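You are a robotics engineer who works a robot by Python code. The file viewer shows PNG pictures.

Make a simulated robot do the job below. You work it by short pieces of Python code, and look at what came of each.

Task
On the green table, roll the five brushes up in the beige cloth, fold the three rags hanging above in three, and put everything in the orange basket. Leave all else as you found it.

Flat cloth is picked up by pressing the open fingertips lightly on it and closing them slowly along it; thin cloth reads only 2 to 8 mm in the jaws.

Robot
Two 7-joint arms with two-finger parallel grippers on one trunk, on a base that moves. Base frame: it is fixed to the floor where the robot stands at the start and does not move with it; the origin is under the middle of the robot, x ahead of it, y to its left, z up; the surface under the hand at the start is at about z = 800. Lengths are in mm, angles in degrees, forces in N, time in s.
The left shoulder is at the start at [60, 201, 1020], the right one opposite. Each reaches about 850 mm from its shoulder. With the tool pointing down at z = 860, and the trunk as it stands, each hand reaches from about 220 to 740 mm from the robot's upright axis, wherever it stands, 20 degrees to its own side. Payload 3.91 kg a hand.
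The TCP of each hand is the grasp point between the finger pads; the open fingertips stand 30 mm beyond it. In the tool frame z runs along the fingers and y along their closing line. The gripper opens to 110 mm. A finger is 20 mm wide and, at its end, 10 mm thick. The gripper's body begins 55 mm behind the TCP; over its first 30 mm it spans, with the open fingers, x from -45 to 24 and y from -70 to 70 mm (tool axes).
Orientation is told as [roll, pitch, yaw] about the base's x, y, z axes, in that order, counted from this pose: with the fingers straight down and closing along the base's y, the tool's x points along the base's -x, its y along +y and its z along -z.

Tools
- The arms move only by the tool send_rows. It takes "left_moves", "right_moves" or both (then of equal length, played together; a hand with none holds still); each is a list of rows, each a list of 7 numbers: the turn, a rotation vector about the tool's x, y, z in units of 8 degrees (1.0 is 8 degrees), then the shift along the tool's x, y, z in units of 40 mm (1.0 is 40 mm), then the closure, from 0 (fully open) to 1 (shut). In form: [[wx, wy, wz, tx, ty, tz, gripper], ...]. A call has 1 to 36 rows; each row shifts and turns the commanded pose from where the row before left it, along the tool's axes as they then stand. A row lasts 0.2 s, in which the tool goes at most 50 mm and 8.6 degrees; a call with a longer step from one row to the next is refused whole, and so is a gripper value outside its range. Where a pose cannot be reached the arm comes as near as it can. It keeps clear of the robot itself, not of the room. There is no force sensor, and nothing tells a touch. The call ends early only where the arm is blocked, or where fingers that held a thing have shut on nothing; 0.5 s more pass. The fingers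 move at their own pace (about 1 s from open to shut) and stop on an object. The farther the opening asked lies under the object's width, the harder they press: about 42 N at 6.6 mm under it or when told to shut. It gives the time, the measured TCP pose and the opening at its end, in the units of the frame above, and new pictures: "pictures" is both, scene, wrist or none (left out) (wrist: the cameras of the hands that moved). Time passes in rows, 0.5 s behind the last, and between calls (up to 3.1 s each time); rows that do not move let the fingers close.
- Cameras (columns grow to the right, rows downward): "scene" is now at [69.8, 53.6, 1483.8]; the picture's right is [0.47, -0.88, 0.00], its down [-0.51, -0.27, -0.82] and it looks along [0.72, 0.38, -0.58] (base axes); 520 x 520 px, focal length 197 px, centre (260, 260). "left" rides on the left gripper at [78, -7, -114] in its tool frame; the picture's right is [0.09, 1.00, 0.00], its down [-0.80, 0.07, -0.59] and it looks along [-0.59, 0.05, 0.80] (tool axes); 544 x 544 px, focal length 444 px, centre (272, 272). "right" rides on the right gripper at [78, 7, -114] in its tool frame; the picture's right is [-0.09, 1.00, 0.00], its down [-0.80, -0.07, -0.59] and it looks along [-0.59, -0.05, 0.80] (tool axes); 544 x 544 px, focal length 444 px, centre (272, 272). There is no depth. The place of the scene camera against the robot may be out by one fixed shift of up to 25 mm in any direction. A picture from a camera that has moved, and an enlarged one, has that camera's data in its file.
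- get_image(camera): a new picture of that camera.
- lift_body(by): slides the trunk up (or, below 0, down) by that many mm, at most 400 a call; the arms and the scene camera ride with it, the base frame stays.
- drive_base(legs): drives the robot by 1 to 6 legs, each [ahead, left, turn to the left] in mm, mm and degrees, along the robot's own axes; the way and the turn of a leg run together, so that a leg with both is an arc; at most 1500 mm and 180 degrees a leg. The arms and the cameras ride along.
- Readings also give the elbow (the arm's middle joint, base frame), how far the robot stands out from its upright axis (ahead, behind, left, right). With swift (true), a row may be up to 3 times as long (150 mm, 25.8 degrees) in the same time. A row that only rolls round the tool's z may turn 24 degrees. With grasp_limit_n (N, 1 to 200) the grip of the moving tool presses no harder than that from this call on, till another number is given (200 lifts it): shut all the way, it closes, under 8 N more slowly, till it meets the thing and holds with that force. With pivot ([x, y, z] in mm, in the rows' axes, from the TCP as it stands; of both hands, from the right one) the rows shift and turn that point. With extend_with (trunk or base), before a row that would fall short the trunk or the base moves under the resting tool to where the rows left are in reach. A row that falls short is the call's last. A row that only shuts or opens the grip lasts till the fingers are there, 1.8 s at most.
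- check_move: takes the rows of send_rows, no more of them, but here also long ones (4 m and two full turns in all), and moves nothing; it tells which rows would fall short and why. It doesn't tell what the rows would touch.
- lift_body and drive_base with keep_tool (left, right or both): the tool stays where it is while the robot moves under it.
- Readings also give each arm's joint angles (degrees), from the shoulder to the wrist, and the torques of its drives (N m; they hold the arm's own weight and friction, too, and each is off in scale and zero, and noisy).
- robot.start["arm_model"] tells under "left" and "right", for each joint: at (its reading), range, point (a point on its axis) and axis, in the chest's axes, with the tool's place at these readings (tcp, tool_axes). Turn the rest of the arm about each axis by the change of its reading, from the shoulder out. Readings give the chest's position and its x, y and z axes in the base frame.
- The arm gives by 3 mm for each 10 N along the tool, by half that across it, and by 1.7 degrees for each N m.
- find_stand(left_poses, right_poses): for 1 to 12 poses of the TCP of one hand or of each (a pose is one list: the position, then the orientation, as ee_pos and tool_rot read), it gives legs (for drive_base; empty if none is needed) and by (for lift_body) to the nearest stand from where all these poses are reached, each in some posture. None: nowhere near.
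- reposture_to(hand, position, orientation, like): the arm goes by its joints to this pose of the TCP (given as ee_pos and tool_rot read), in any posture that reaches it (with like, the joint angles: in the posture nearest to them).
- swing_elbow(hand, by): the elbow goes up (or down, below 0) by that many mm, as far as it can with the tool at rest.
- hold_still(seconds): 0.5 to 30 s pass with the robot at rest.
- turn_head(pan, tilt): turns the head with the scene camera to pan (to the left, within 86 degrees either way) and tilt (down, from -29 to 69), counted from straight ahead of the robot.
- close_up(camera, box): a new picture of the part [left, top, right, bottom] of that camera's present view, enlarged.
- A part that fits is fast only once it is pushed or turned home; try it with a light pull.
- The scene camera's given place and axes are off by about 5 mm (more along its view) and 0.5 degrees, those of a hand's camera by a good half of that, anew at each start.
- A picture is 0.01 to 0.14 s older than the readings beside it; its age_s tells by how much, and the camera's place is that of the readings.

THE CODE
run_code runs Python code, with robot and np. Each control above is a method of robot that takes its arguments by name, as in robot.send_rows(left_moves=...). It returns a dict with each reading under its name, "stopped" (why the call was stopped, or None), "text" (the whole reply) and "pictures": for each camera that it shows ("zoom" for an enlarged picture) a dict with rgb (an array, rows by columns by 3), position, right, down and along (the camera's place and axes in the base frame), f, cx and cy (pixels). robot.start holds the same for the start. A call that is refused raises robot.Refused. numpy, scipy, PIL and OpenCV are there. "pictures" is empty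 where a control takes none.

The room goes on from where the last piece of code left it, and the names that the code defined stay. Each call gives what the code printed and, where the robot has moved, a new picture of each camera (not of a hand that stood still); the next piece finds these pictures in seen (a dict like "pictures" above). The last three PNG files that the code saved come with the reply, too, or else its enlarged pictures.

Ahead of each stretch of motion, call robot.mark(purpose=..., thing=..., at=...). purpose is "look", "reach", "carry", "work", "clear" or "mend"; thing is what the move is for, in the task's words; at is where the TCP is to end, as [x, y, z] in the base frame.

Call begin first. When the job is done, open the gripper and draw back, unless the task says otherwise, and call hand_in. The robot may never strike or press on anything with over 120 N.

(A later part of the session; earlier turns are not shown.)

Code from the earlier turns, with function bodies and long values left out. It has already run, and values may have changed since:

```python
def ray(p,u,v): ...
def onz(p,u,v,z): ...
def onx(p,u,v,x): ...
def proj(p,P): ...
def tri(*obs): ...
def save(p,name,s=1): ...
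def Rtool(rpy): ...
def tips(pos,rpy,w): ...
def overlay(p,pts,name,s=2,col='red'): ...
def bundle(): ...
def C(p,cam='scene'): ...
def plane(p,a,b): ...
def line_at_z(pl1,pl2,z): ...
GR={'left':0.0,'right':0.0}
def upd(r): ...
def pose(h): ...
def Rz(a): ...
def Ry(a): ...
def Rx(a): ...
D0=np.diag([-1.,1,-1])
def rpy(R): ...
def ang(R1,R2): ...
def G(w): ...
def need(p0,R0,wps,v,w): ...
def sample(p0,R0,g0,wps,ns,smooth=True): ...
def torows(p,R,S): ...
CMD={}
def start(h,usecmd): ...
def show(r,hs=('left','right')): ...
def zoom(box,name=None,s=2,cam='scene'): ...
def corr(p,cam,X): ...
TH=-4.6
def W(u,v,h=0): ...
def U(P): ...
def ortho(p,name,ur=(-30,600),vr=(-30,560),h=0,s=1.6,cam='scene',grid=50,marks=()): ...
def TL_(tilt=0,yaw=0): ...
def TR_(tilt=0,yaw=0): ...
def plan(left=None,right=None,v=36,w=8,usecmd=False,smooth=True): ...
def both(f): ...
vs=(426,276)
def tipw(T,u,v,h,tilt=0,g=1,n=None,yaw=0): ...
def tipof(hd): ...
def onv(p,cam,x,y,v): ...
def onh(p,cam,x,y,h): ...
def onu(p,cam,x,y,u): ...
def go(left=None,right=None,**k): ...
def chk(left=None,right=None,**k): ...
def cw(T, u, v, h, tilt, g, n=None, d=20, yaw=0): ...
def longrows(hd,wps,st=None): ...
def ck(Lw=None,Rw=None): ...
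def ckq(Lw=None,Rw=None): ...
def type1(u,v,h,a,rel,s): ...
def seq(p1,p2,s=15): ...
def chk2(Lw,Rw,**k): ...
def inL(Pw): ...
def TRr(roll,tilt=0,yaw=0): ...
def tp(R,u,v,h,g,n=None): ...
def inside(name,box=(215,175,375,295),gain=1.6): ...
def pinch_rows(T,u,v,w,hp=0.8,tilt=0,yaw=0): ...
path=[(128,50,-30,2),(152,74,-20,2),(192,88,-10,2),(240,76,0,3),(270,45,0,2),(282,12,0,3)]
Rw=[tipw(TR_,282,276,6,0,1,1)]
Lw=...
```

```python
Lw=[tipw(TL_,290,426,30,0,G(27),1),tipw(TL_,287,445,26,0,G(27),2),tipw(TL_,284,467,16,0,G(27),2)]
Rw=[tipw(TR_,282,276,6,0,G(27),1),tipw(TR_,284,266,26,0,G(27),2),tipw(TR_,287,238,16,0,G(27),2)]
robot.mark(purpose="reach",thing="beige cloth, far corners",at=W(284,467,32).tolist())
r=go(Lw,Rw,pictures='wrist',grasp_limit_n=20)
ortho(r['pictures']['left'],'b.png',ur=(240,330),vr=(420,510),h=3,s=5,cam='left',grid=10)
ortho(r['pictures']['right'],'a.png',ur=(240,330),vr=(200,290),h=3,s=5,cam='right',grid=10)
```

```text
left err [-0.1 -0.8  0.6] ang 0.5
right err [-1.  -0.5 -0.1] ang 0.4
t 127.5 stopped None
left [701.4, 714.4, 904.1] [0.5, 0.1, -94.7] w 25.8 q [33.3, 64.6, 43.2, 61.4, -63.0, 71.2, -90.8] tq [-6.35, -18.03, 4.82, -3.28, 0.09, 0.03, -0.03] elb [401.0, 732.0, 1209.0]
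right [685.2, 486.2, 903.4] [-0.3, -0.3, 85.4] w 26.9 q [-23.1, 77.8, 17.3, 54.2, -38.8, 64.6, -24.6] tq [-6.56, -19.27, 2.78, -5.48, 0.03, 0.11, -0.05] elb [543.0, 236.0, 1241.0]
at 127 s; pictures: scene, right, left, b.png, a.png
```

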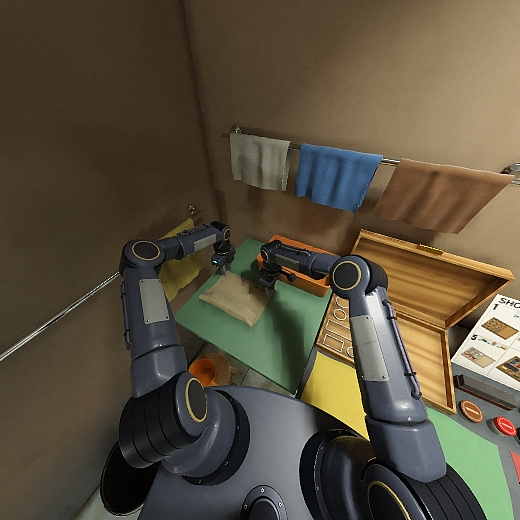

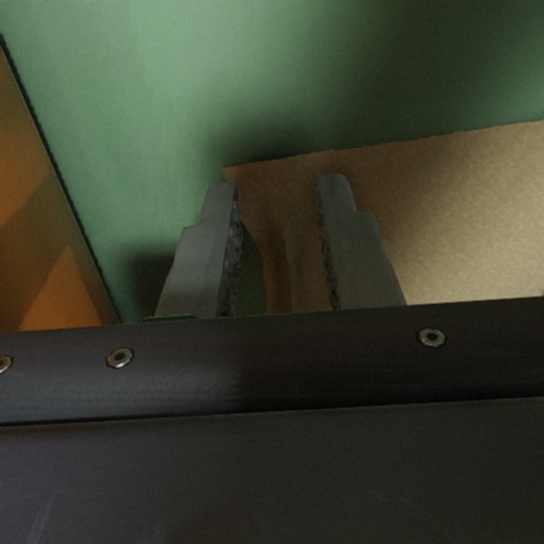

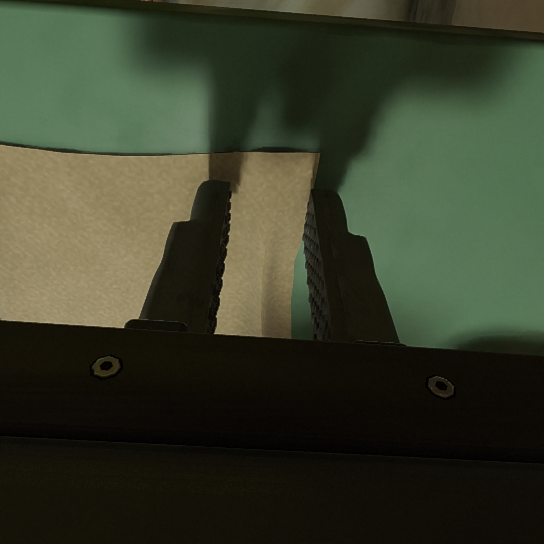

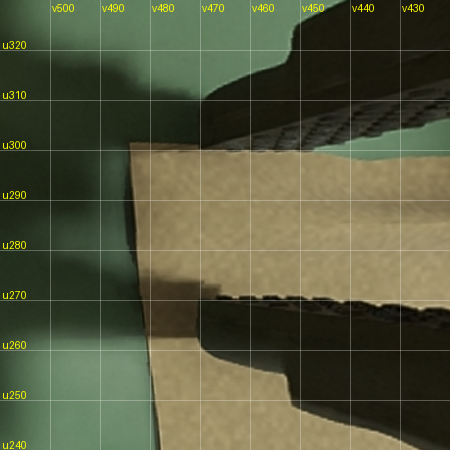

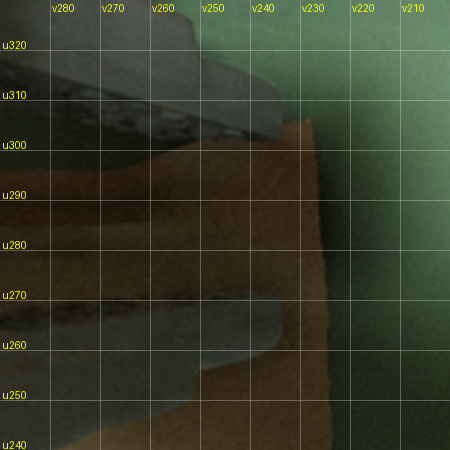

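```python
vs=(469,240)
Lw=pinch_rows(TL_,284,469,27);Rw=pinch_rows(TR_,285,240,27)
Lw[0]=Lw[0][:3]+(1,);Rw[0]=Rw[0][:3]+(1,)
robot.mark(purpose="reach",thing="beige cloth, far corners",at=Lw[-1][0].tolist())
r=go(Lw,Rw,grasp_limit_n=20,smooth=False)
if min(r['left_width'],r['right_width'])>1.0:
    path=[(280,16,0,1),(264,44,0,2),(228,78,-4,2),(185,92,-10,2),(145,84,-18,2),(116,60,-26,3),(106,36,-30,3)]
    Lw,Rw=both(lambda T,i:[tipw(T,u,vs[i],h,t,1,n) for u,h,t,n in path])
    if chk2(Lw,Rw):
        robot.mark(purpose="work",thing="brushes in the beige cloth",at=Lw[-1][0].tolist())
        r=go(Lw,Rw)
        f1=zoom([190,260,290,360],'c.png',1.5)
```

```text
left err [ 0.5 -1.2  2.9] ang 0.6
right err [-0.1 -0.3  2.9] ang 0.3
t 130.5 stopped None
left [702.2, 716.0, 891.2] [0.6, 0.1, -94.7] w 1.6 q [33.3, 66.0, 42.4, 60.6, -63.3, 70.0, -91.3] tq [-5.83, -15.73, 3.83, -2.94, -0.11, -0.37, -0.06] elb [404.0, 732.0, 1201.0]
right [684.2, 488.6, 891.2] [-0.1, -0.2, 85.2] w 5.3 q [-23.2, 79.5, 16.9, 53.1, -38.8, 64.0, -24.6] tq [-4.94, -16.6, 1.87, -3.33, 0.0, 0.08, -0.02] elb [543.0, 241.0, 1233.0]
15 every row is in reach
left err [-0.6 -0.8 -0.8] ang 0.5
right err [-0.6 -0.6 -0.3] ang 0.5
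t 133.9 stopped None
left [508.7, 731.9, 918.7] [30.5, 0.0, -94.7] w 1.8 q [78.2, 38.0, 49.7, 117.7, -75.7, 16.4, -82.8] tq [-2.33, -13.15, 4.51, -2.06, 0.07, -0.56, -0.05] elb [178.0, 767.0, 1310.0]
right [490.4, 503.8, 919.2] [-30.1, -0.5, 85.4] w 2.1 q [-61.4, 67.2, -0.9, 94.4, -59.3, 45.5, 33.8] tq [-2.79, -16.48, 0.52, -4.71, -0.22, 0.38, -0.07] elb [369.0, 321.0, 1347.0]
at 134 s; pictures: scene, right, left, c.png
```

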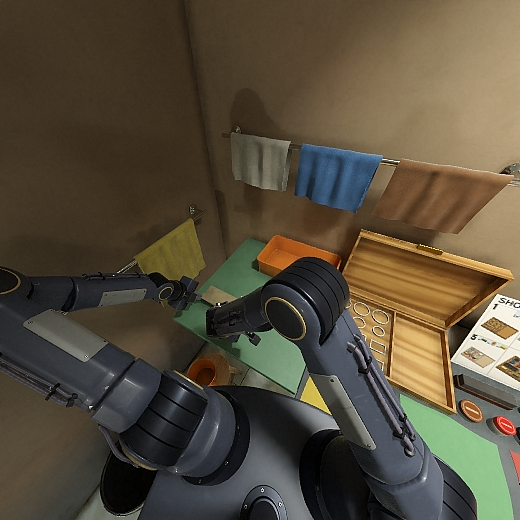

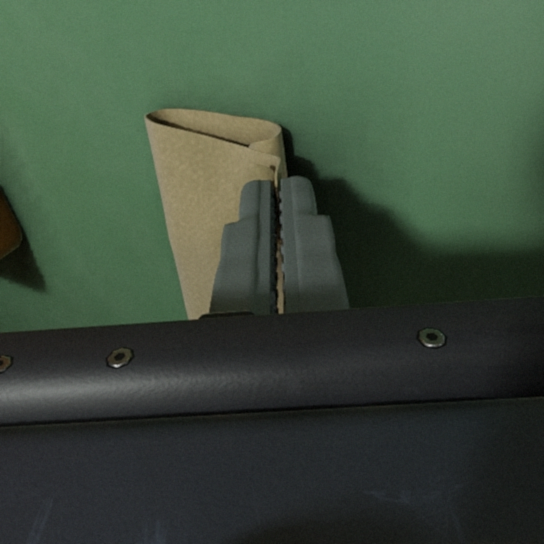

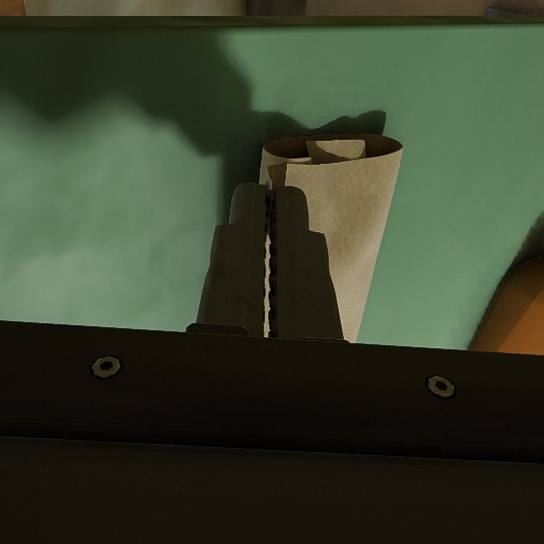

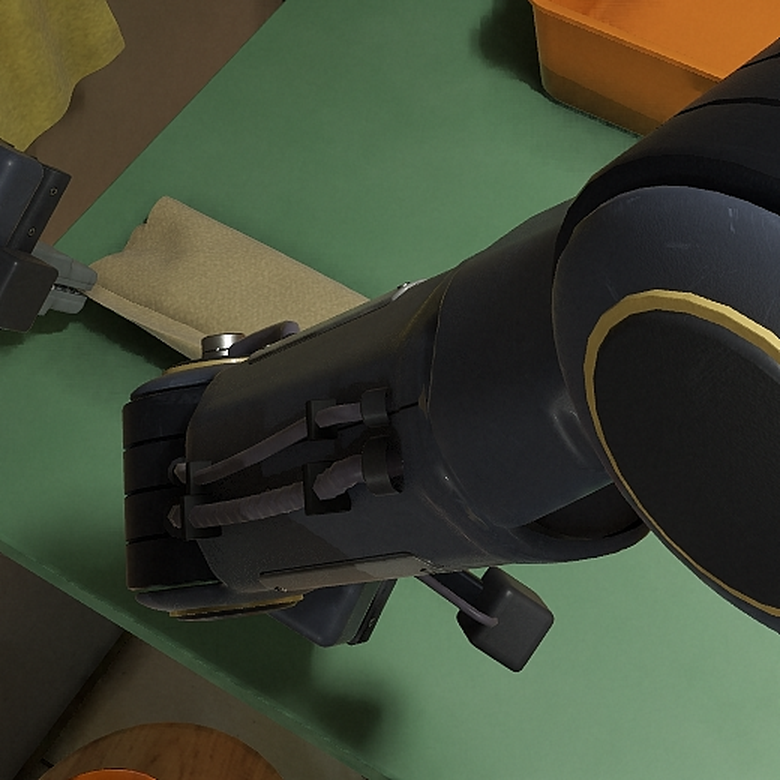

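```python
pr,pl=seen['right'],seen['left']
for h in (5,15,25):
    print(h,'R rear',onh(pr,'right',282,128,h)[:2],onh(pr,'right',287,170,h)[:2],'front',onh(pr,'right',144,119,h)[:2],onh(pr,'right',165,225,h)[:2],onh(pr,'right',187,317,h)[:2])
    print(h,'L rear',onh(pl,'left',262,147,h)[:2],'front',onh(pl,'left',403,148,h)[:2],onh(pl,'left',382,240,h)[:2],onh(pl,'left',357,340,h)[:2])
    print(h,'S front',[onh(f1,'scene',x/1.5,y/1.5,h)[:2] for x,y in ((165,197),(270,247),(365,296))])
zr=zoom([130,80,310,260],'a.png',1.6,cam='right');zl=zoom([240,100,420,280],'b.png',1.6,cam='left')
```

```text
5 R rear [118.9 223.6] [118.2 241.4] front [194.2 225.8] [200.2 285.8] [203.9 357.5]
5 L rear [119.1 479.2] front [199.  469.2] [202.3 415.1] [205.1 334.3]
5 S front [array([190.2, 482.5]), array([192.3, 409.5]), array([192.1, 345.5])]
15 R rear [113.  219.6] [112.4 236.2] front [183.4 221.7] [188.9 277.7] [192.4 344.7]
15 L rear [113.1 483.7] front [187.5 474.4] [190.5 424. ] [193.2 348.8]
15 S front [array([185., 476.]), array([187.1, 404.1]), array([186.9, 341. ])]
25 R rear [107.2 215.6] [106.6 231. ] front [172.5 217.6] [177.7 269.5] [180.8 331.8]
25 L rear [107.1 488.2] front [175.9 479.5] [178.8 432.9] [181.2 363.2]
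25 S front [array([179.8, 469.5]), array([181.9, 398.7]), array([181.7, 336.5])]
at 134 s; pictures: a.png, b.png
```

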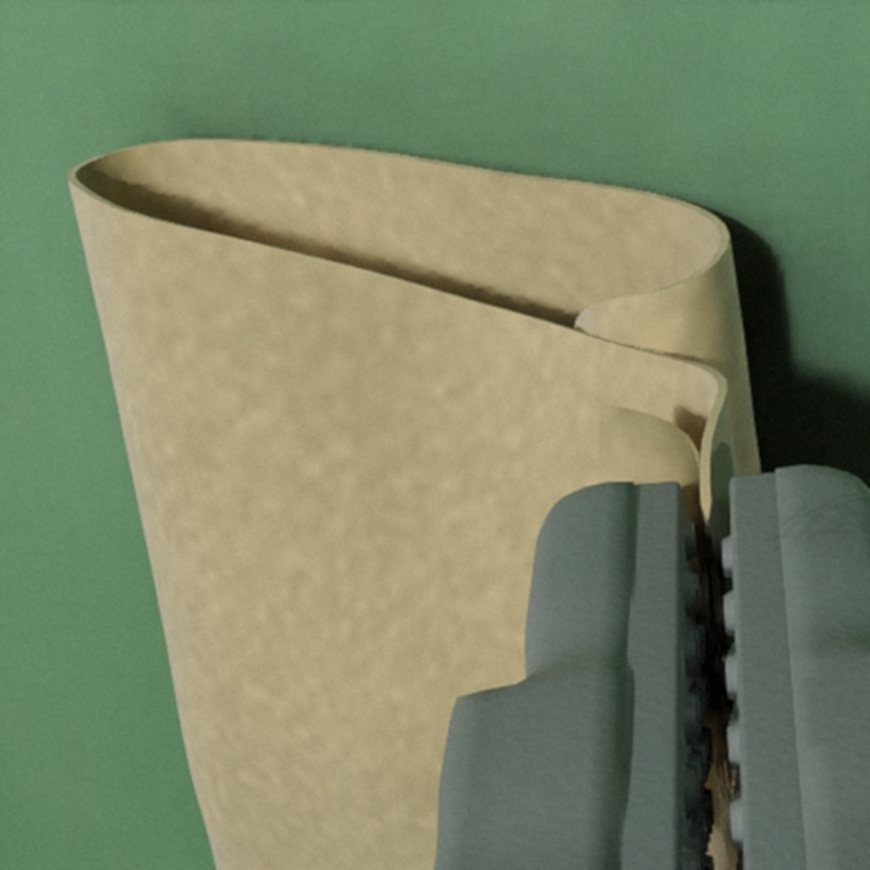

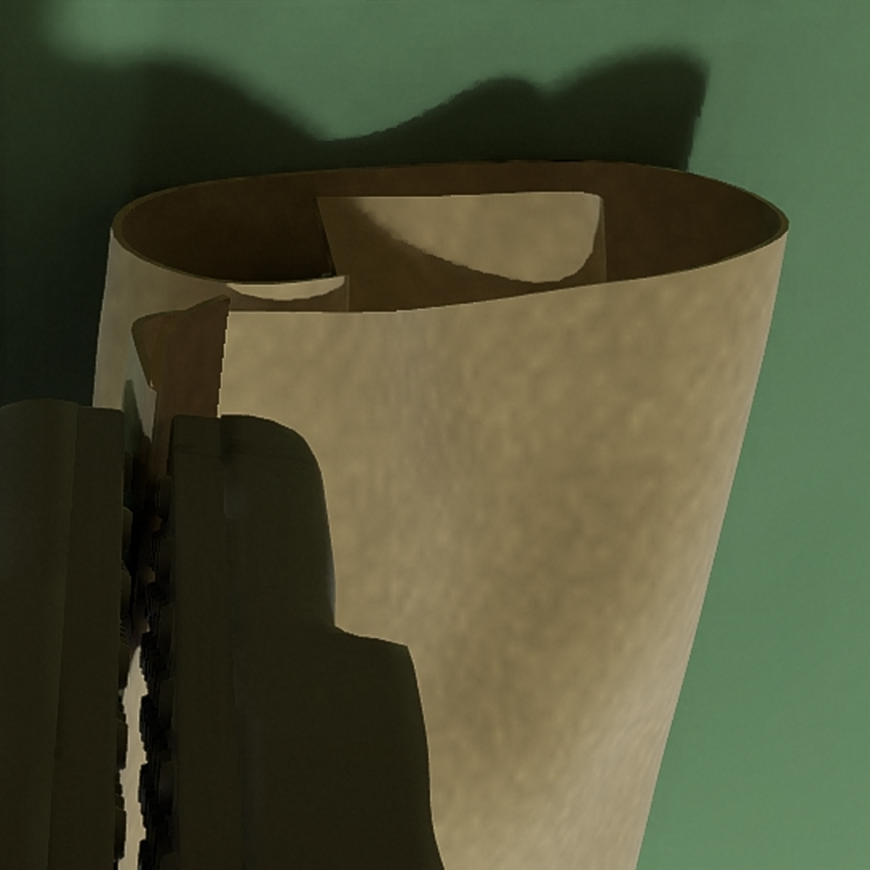

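```python
Lw=[tipw(TL_,99,469,24,-30,1,2),tipw(TL_,95,469,11,-30,1,2),tipw(TL_,95,469,11,-30,G(24),1),tipw(TL_,72,469,45,-26,G(30),2),tipw(TL_,95,430,80,-14,G(70),3),tipw(TL_,140,356,66,0,G(92),4)]
Rw=[tipw(TR_,99,240,24,-30,1,2),tipw(TR_,95,240,11,-30,1,2),tipw(TR_,95,240,11,-30,G(24),1),tipw(TR_,72,236,45,-26,G(30),2),tipw(TR_,100,130,130,-20,G(45),3),tipw(TR_,160,-30,230,-20,G(45),4)]
if chk2(Lw,Rw):
    robot.mark(purpose="work",thing="brushes in the beige cloth",at=Lw[1][0].tolist())
    r=go(Lw[:3],Rw[:3],quiet=True)
    robot.mark(purpose="reach",thing="roll of brushes",at=W(145,351,37).tolist())
    r=go(Lw[3:],Rw[3:])
    f1=zoom([190,260,290,360],'c.png',2); ortho(f1,'a.png',ur=(30,230),vr=(200,500),h=10,s=3,grid=20)
```

```text
16 every row is in reach
left err [-0.9 -1.3 -0.7] ang 0.5
right err [-2.2 -1.9 -2.3] ang 0.2
t 138.2 stopped None
left [548.2, 614.8, 952.8] [0.5, 0.0, -94.5] w 92.0 q [43.4, 41.6, 48.1, 108.2, -62.0, 59.4, -66.8] tq [-3.79, -13.85, 4.75, -2.88, 0.06, -0.08, -0.05] elb [306.0, 739.0, 1315.0]
right [525.7, 228.7, 1113.4] [-20.0, -0.2, 85.4] w 45.1 q [-31.5, 6.5, 5.9, 125.3, -40.7, 54.5, -14.9] tq [-2.49, -4.32, 1.58, -6.7, -0.36, 0.0, 0.0] elb [311.0, -3.0, 1453.0]
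at 138 s; pictures: scene, right, left, c.png, a.png
```

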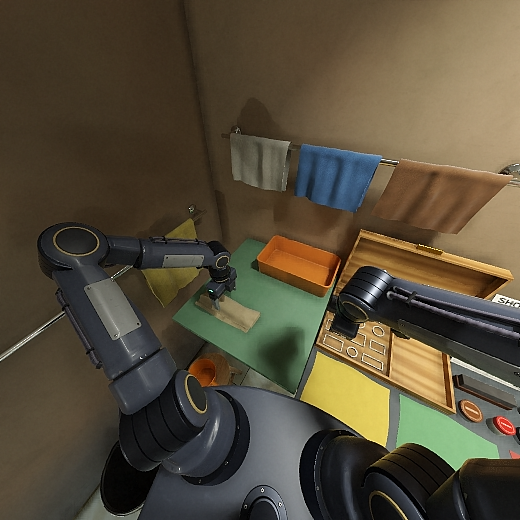

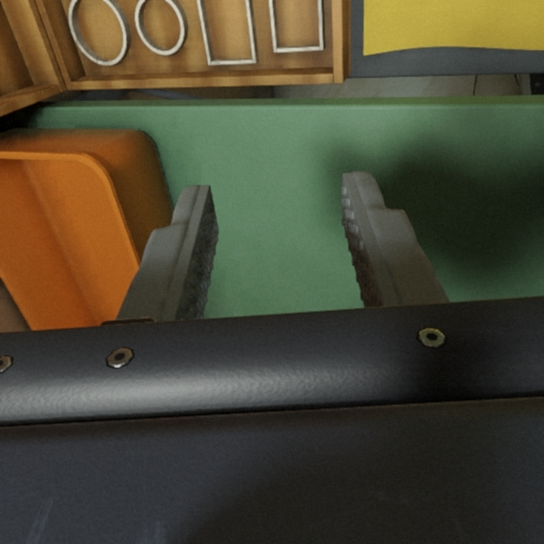

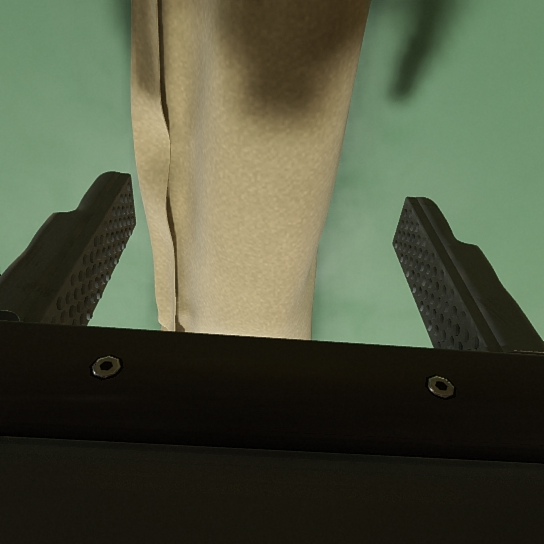

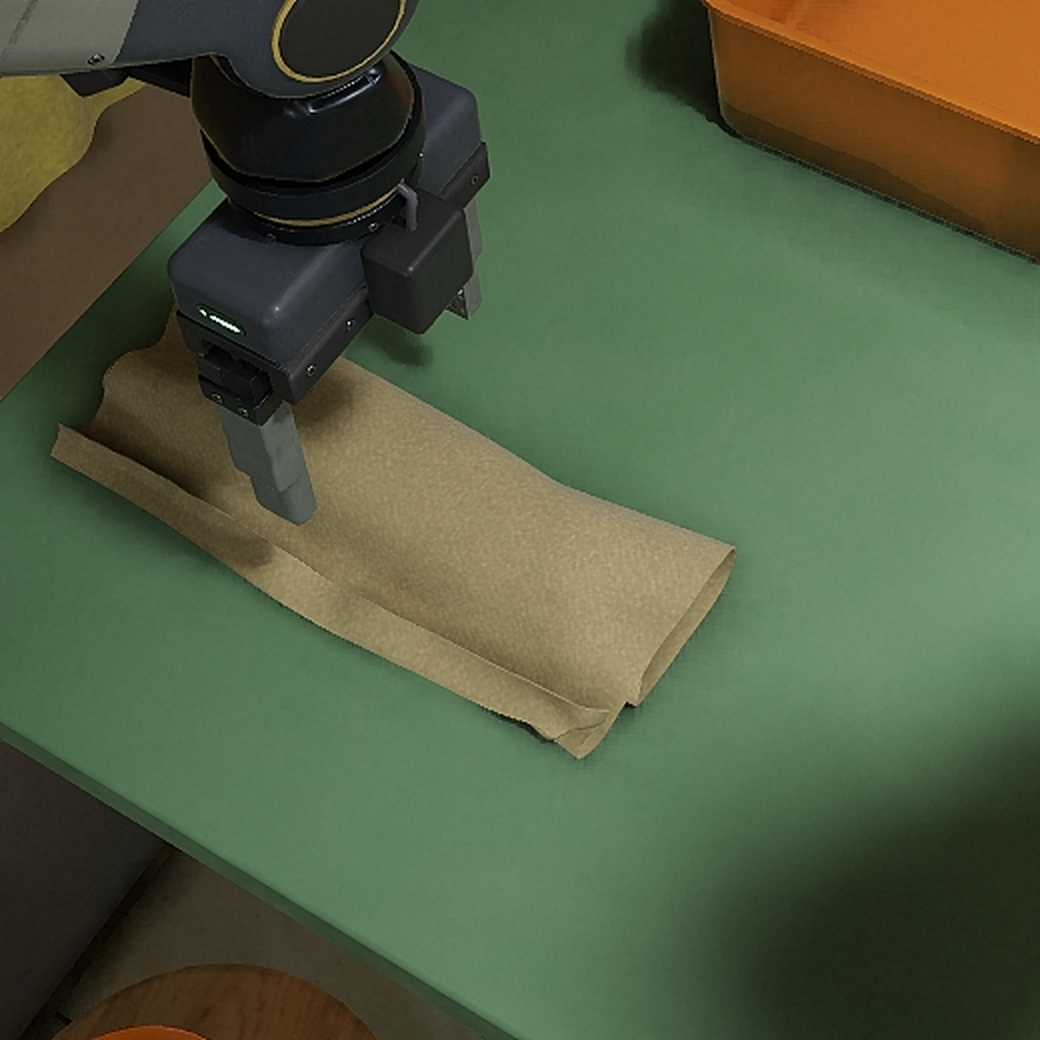

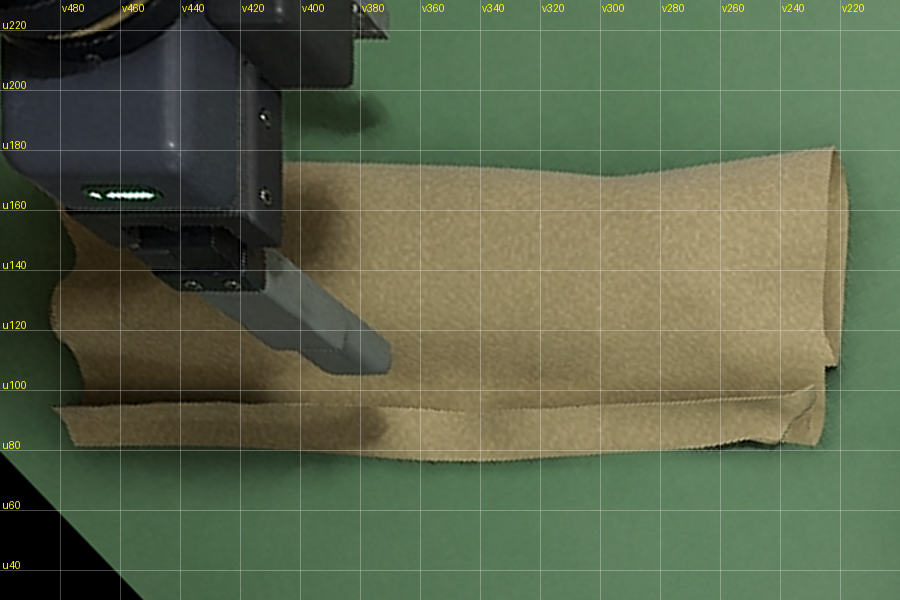

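```python
g1=zoom([250,222,350,310])
ortho(g1,'a.png',ur=(330,600),vr=(-10,380),h=90,s=2.5,grid=20); ortho(g1,'b.png',ur=(330,600),vr=(-10,380),h=3,s=2.5,grid=20)
ortho(seen['left'],'c.png',ur=(60,200),vr=(240,440),h=10,s=4,cam='left',grid=10)
```

```text
at 138 s; pictures: a.png, b.png, c.png
```

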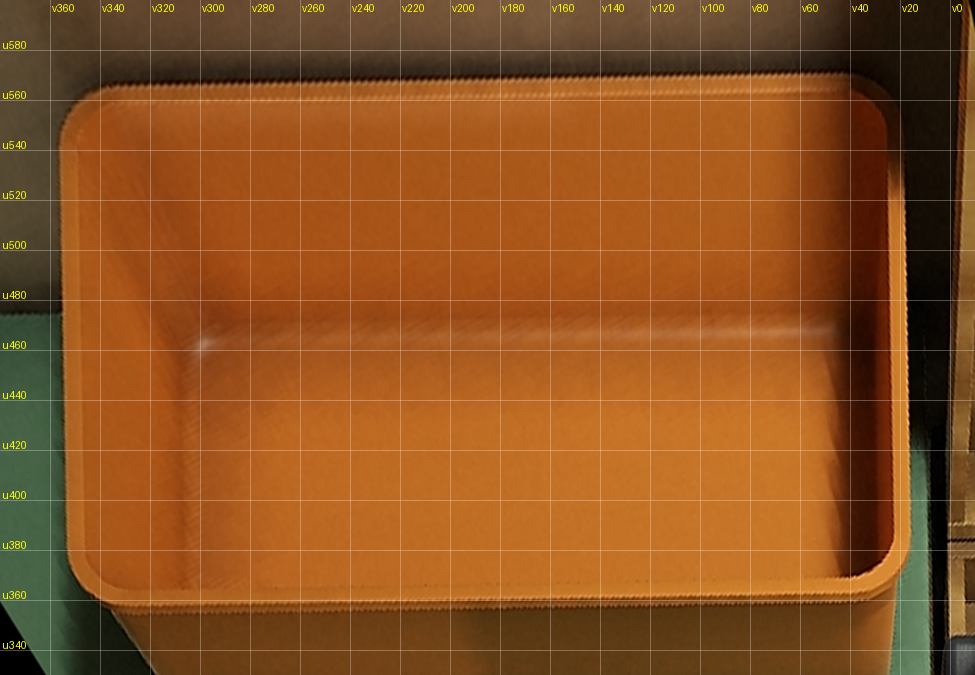

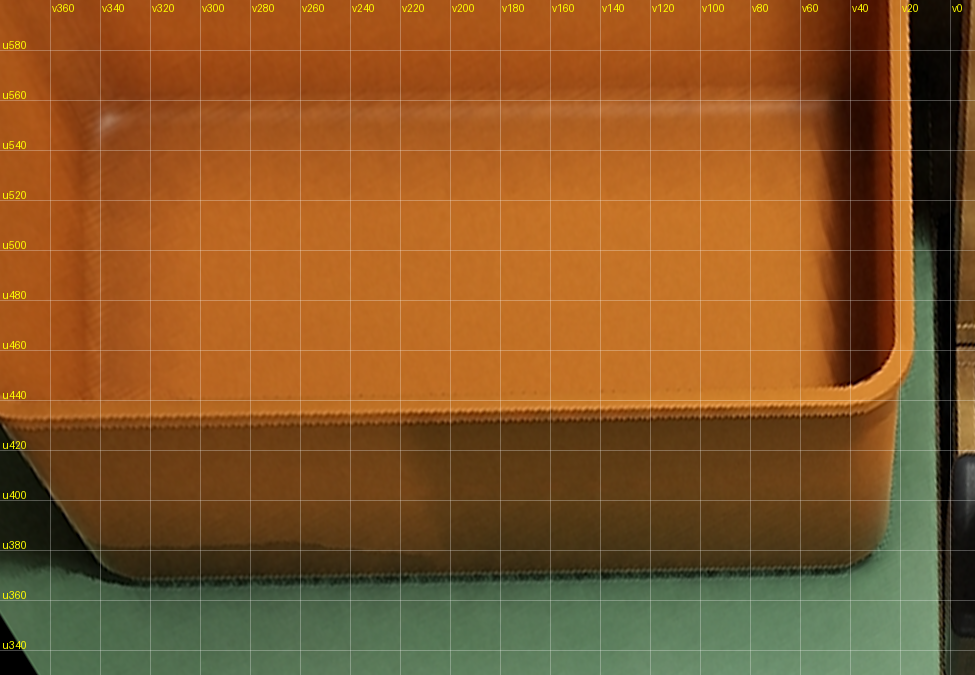

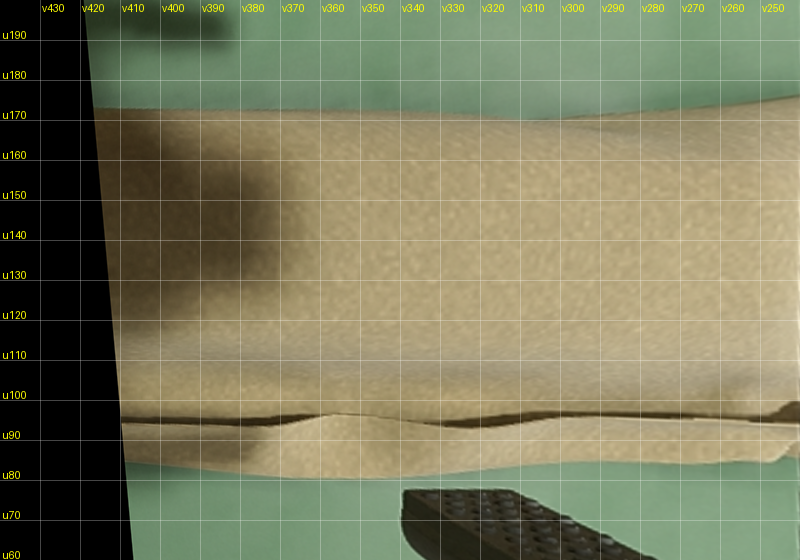

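```python
Lw=[tipw(TL_,141,351,42,0,G(76),2),tipw(TL_,141,351,6,0,G(76),4),tipw(TL_,132,351,6,0,G(46),4),tipw(TL_,132,351,6,0,1,1)]
robot.mark(purpose="reach",thing="roll of brushes",at=Lw[-1][0].tolist())
r=go(Lw,grasp_limit_n=14)
f1=zoom([190,260,290,360],'c.png',2)
for tl in (0,-5,-10):
    chk2([tipw(TL_,135,351,60,0),tipw(TL_,260,270,160,-10),tipw(TL_,430,190,150,-15),tipw(TL_,445,190,45,-12),tipw(TL_,416,190,10,tl)],None)
```

```text
left err [-0.6 -1.3  1.4] ang 0.8
t 142.8 stopped None
left [540.1, 610.5, 894.9] [0.8, 0.0, -94.6] w 37.0 q [42.7, 48.0, 42.2, 110.2, -71.1, 52.9, -61.0] tq [-3.41, -12.11, 3.29, -1.48, -0.15, -0.3, 0.01] elb [326.0, 749.0, 1285.0]
18 every row is in reach
18 every row is in reach
18 every row is in reach
at 143 s; pictures: scene, left, c.png
```

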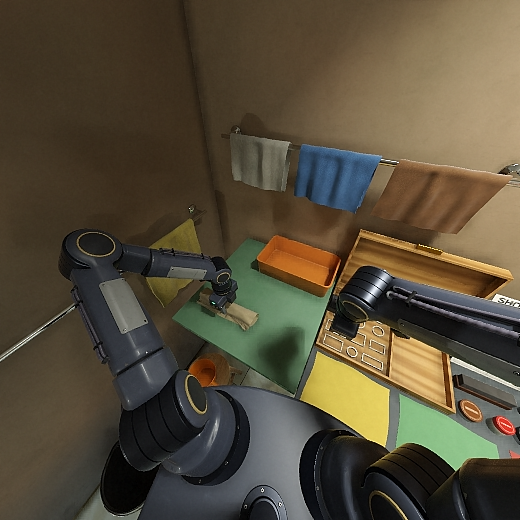

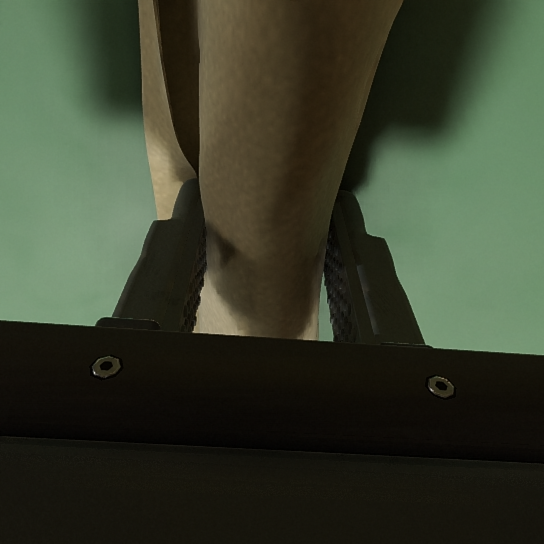

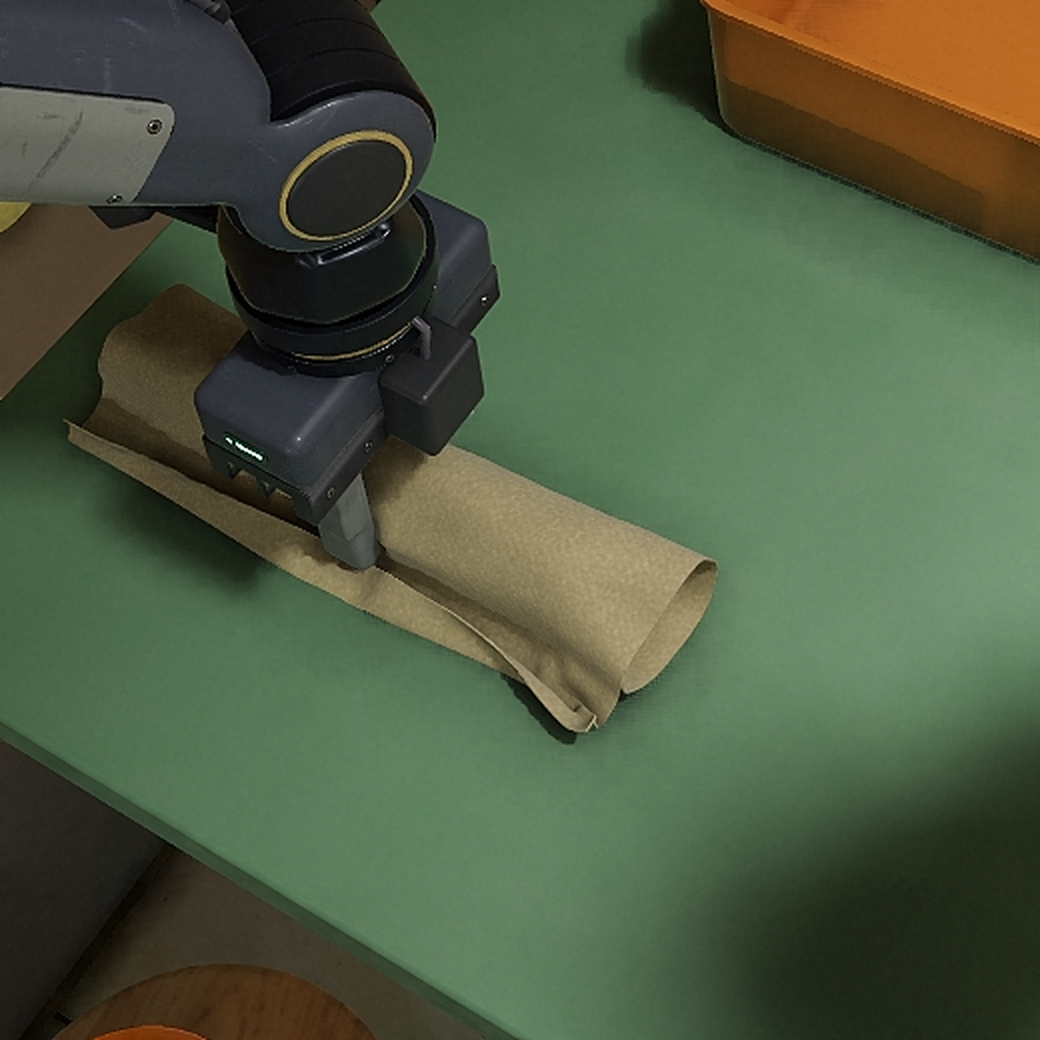

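```python
robot.mark(purpose="carry",thing="roll of brushes",at=W(416,190,40).tolist())
r=go([tipw(TL_,133,350,22,0,1,2),tipw(TL_,150,335,55,-4,1,3),tipw(TL_,205,285,85,-10,1,4)])
f1=zoom([205,255,305,355],'c.png',2)
```

```text
left err [-41.7  45.5 -23.1] ang 4.3
t 144.8 stopped stopped in row 6 (left hand): the held thing left the tool; the commanded pose is now the measured one
left [561.3, 586.1, 948.9] [5.7, -0.1, -94.7] w 17.5 q [40.8, 42.4, 48.0, 111.2, -66.9, 54.1, -59.3] tq [-3.73, -12.5, 4.32, -2.86, 0.02, -0.04, -0.05] elb [316.0, 735.0, 1314.0]
time: 144.8
left_ee_pos: [561.3, 586.1, 948.9]
left_tool_rot: [5.7, -0.1, -94.7]
left_width: 17.5
left_joint angles: [40.8, 42.4, 48.0, 111.2, -66.9, 54.1, -59.3]
left_joint torques: [-3.73, -12.5, 4.32, -2.86, 0.02, -0.04, -0.05]
left_elbow: [316.0, 735.0, 1314.0]
right_ee_pos: [526.3, 228.2, 1113.9]
right_tool_rot: [-20.0, -0.2, 85.4]
right_width: 45.1
right_joint angles: [-31.4, 6.5, 5.9, 125.3, -40.8, 54.6, -14.9]
right_joint torques: [-2.09, -5.17, 1.53, -6.31, -0.27, -0.1, -0.01]
right_elbow: [311.0, -3.0, 1453.0]
left joints allow a turn about the tool's z of: [120.0, -330.0]
trunk travel left (down, up): [-575.0, 15.0]
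robot x, y, heading: [161.6, 272.7, 10.2]
stands out: [500.0, 290.0, 510.0, 370.0]
chest position: [167.3, 273.3, 1130.8]
chest axes: [[0.9831, 0.183, -0.0015], [-0.183, 0.9831, -0.0005], [0.0014, 0.0008, 1.0]]
head pan, tilt: [14.9, 45.1]
stopped in row 6 (left hand): the held thing left the tool; the commanded pose is now the measured one
at 145 s; pictures: scene, left, c.png
```

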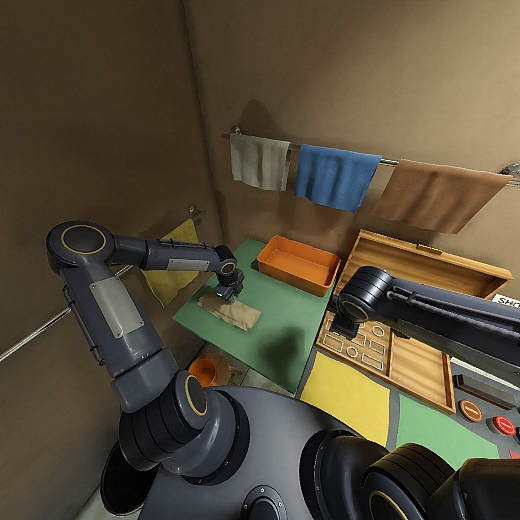

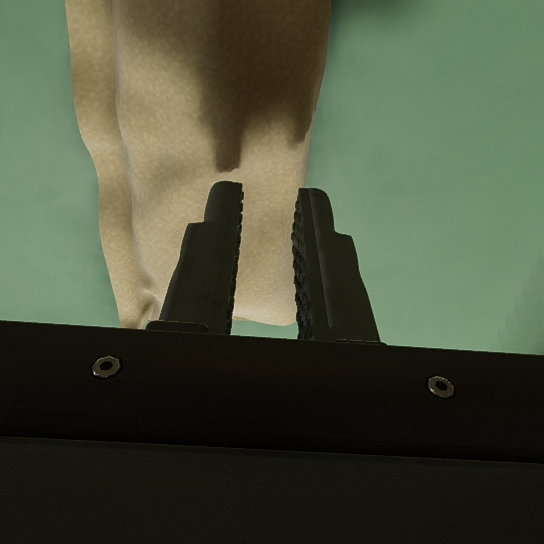

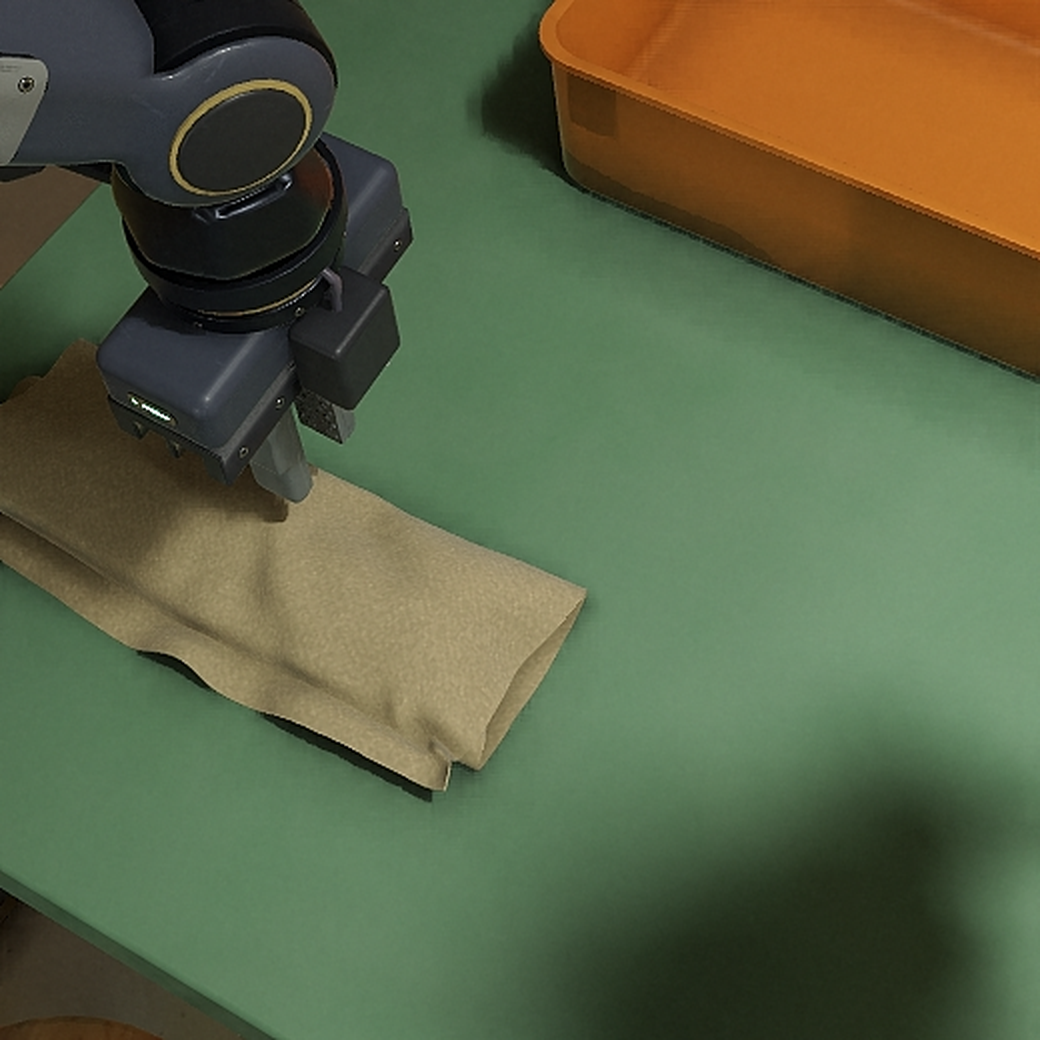

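```python
CMD['left']=pose('left')
f1=zoom([190,265,280,355],'c.png',2); ortho(f1,'a.png',ur=(50,230),vr=(200,500),h=10,s=3,grid=20)
ortho(robot.get_image(camera='left')['pictures']['left'],'b.png',ur=(60,200),vr=(200,420),h=10,s=4,cam='left',grid=10)
```

```text
at 146 s; pictures: c.png, a.png, b.png
```

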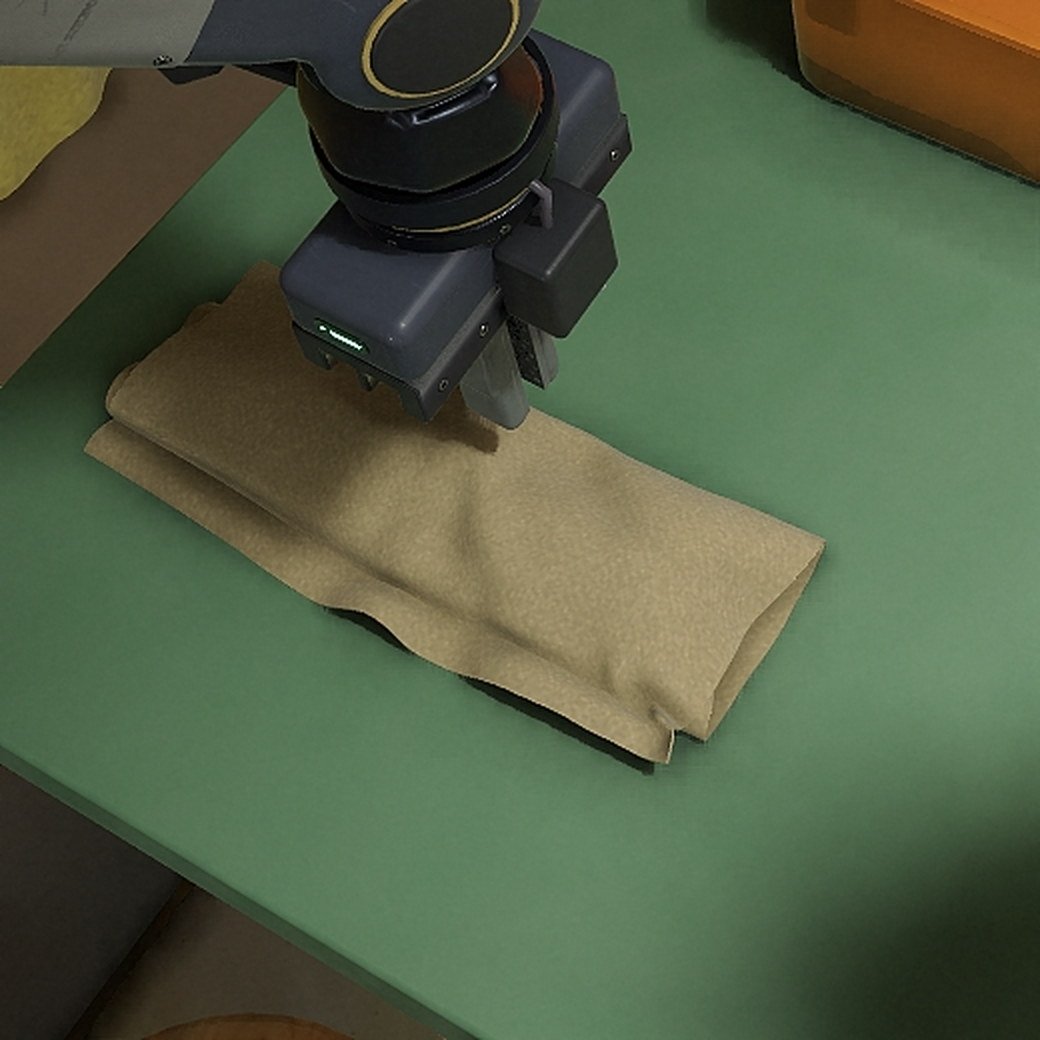

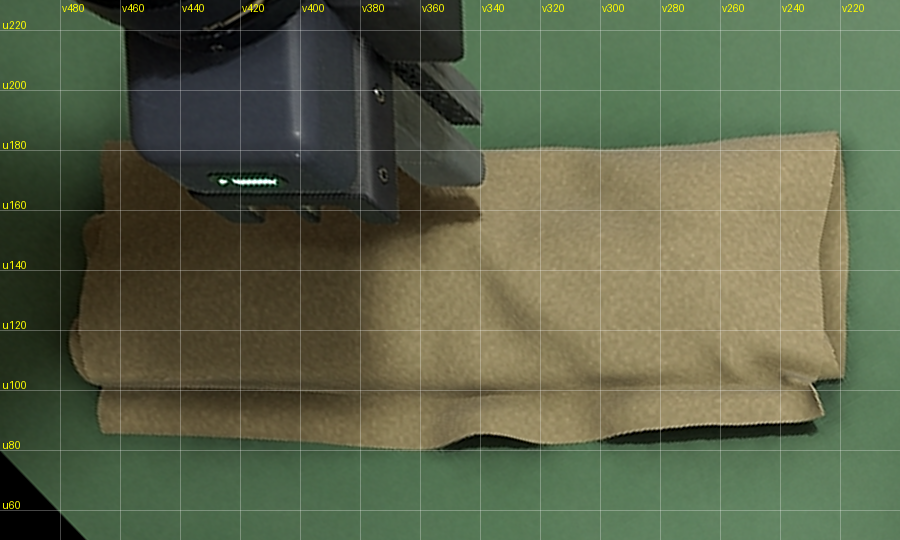

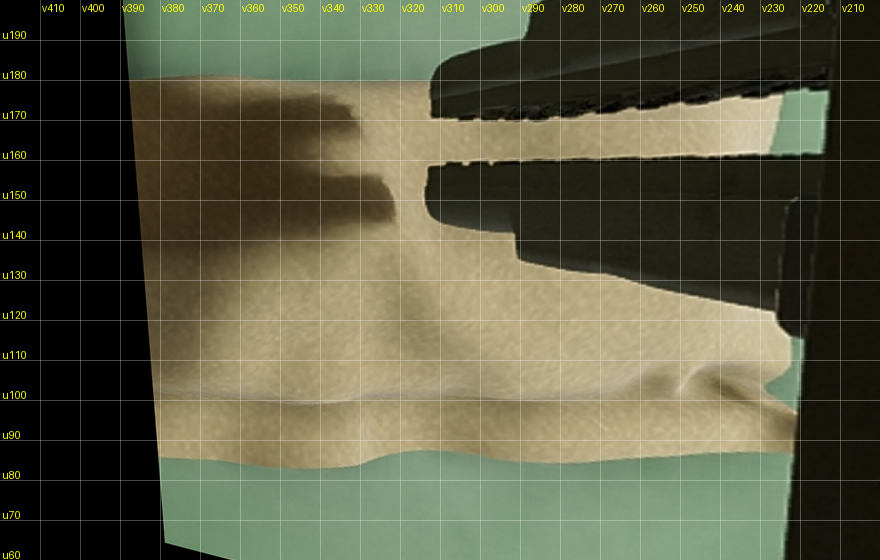

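```python
def T0(tilt=0,yaw=0): return Rz(TH+yaw)@Ry(tilt)@D0
GR['left']=G(12)
Lw=[tipw(T0,140,385,85,0,G(30),None,-55),tipw(T0,95,436,55,0,G(44),None,-8),tipw(T0,88,440,22,0,G(44),3,0)]
Rw=[tipw(T0,130,60,170,-10,G(44),None,55),tipw(T0,92,235,65,0,G(44),None,8),tipw(T0,88,260,22,0,G(44),3,0)]
if chk2(Lw,Rw):
    robot.mark(purpose="mend",thing="loose end of the beige cloth",at=W(88,440,32).tolist())
    r=go(Lw,Rw,grasp_limit_n=25)
    ortho(r['pictures']['left'] if r['pictures'] else robot.get_image(camera='left')['pictures']['left'],'a.png',ur=(50,160),vr=(380,500),h=4,s=5,cam='left',grid=10)
    ortho(robot.get_image(camera='right')['pictures']['right'],'b.png',ur=(50,160),vr=(200,320),h=4,s=5,cam='right',grid=10)
```

```text
14 every row is in reach
left err [-0.7  0.1 -0. ] ang 0.2
right err [-1.8 -1.1 -1.2] ang 0.4
t 148.8 stopped None
left [503.3, 704.1, 909.5] [-0.1, 0.2, -4.6] w 45.1 q [47.1, 36.8, 30.4, 107.5, -55.1, 46.0, 3.7] tq [-3.16, -13.96, 3.32, -2.6, -0.02, -0.07, -0.09] elb [281.0, 735.0, 1333.0]
right [487.8, 523.5, 908.3] [0.2, -0.3, -4.7] w 45.1 q [-53.8, 68.5, -5.6, 82.3, -10.6, 45.0, 74.7] tq [-3.49, -17.08, 0.64, -5.56, -0.02, -0.1, -0.08] elb [408.0, 312.0, 1333.0]
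at 149 s; pictures: scene, right, left, a.png, b.png
```

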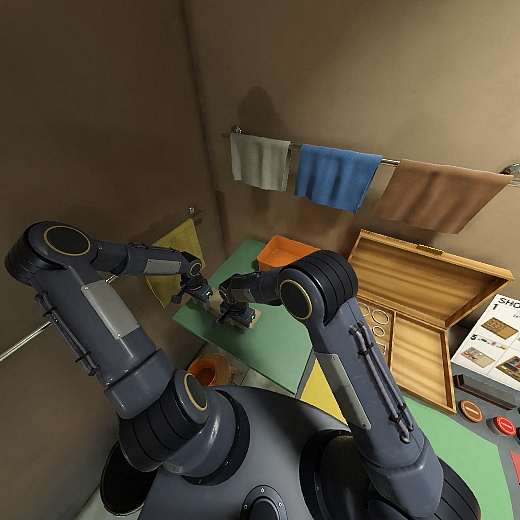

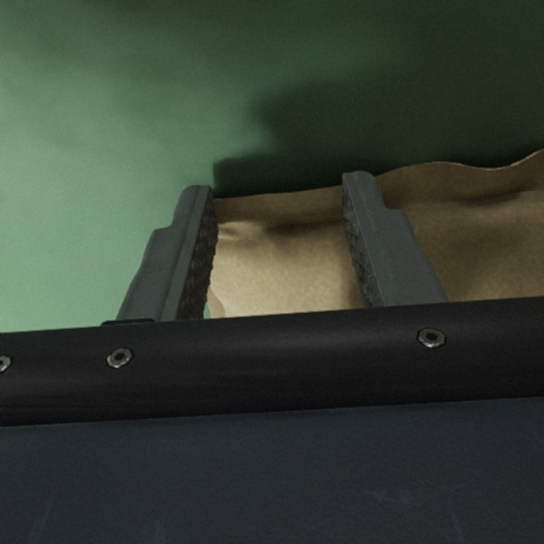

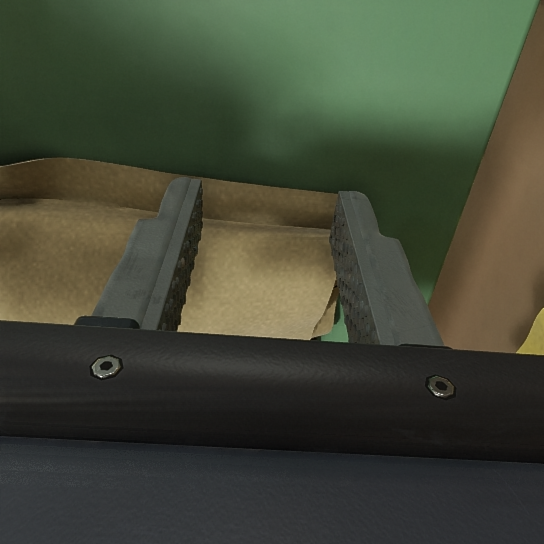

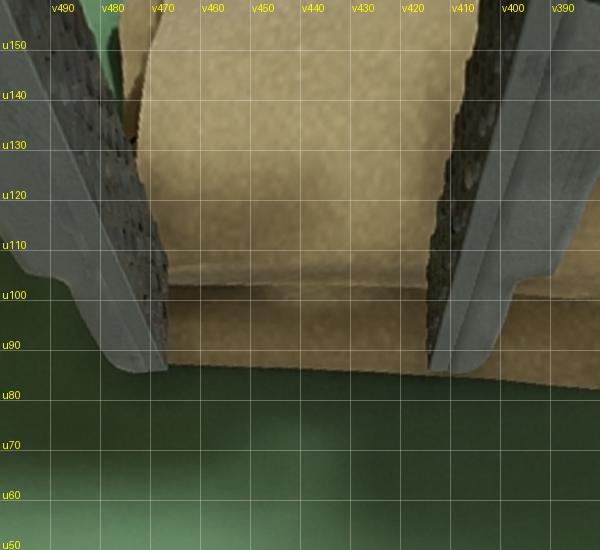

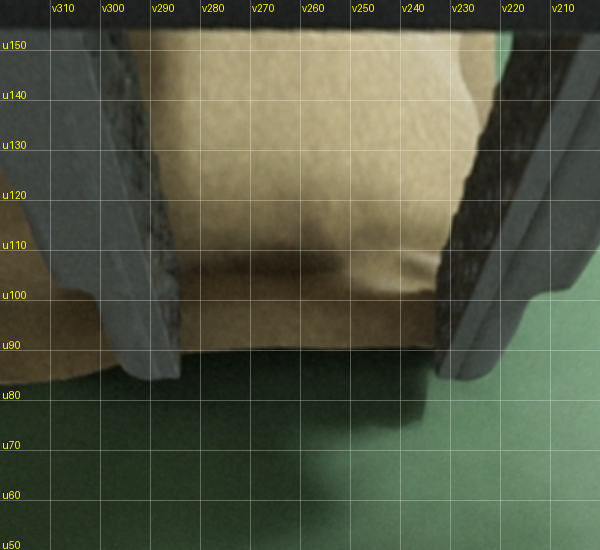

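```python
Lw=[tipw(T0,91,437,8,0,G(40),2),tipw(T0,91,437,1,0,G(40),2),tipw(T0,91,427,1,0,G(14),5),tipw(T0,91,427,1,0,1,1)]
Rw=[tipw(T0,93,263,8,0,G(40),2),tipw(T0,93,263,1.5,0,G(40),2),tipw(T0,93,273,1.5,0,G(14),5),tipw(T0,93,273,1.5,0,1,1)]
robot.mark(purpose="mend",thing="loose end of the beige cloth",at=Lw[-1][0].tolist())
r=go(Lw,Rw,grasp_limit_n=30,smooth=False)
```

```text
left err [0.7 0.7 2.7] ang 0.3
right err [-0.6 -0.6  2.5] ang 0.3
t 151.9 stopped None
left [506.7, 691.5, 891.2] [-0.2, -0.1, -4.4] w 2.1 q [44.6, 39.4, 28.0, 108.2, -57.8, 43.3, 7.8] tq [-2.68, -11.25, 1.69, -1.67, -0.05, 0.02, 0.02] elb [296.0, 736.0, 1324.0]
right [495.0, 536.6, 891.5] [0.2, -0.2, -4.7] w 1.8 q [-53.1, 72.5, -5.5, 77.7, -10.4, 45.6, 74.1] tq [-3.21, -14.17, 0.64, -3.22, 0.13, -0.13, -0.02] elb [414.0, 324.0, 1314.0]
at 152 s; pictures: scene, right, left
```

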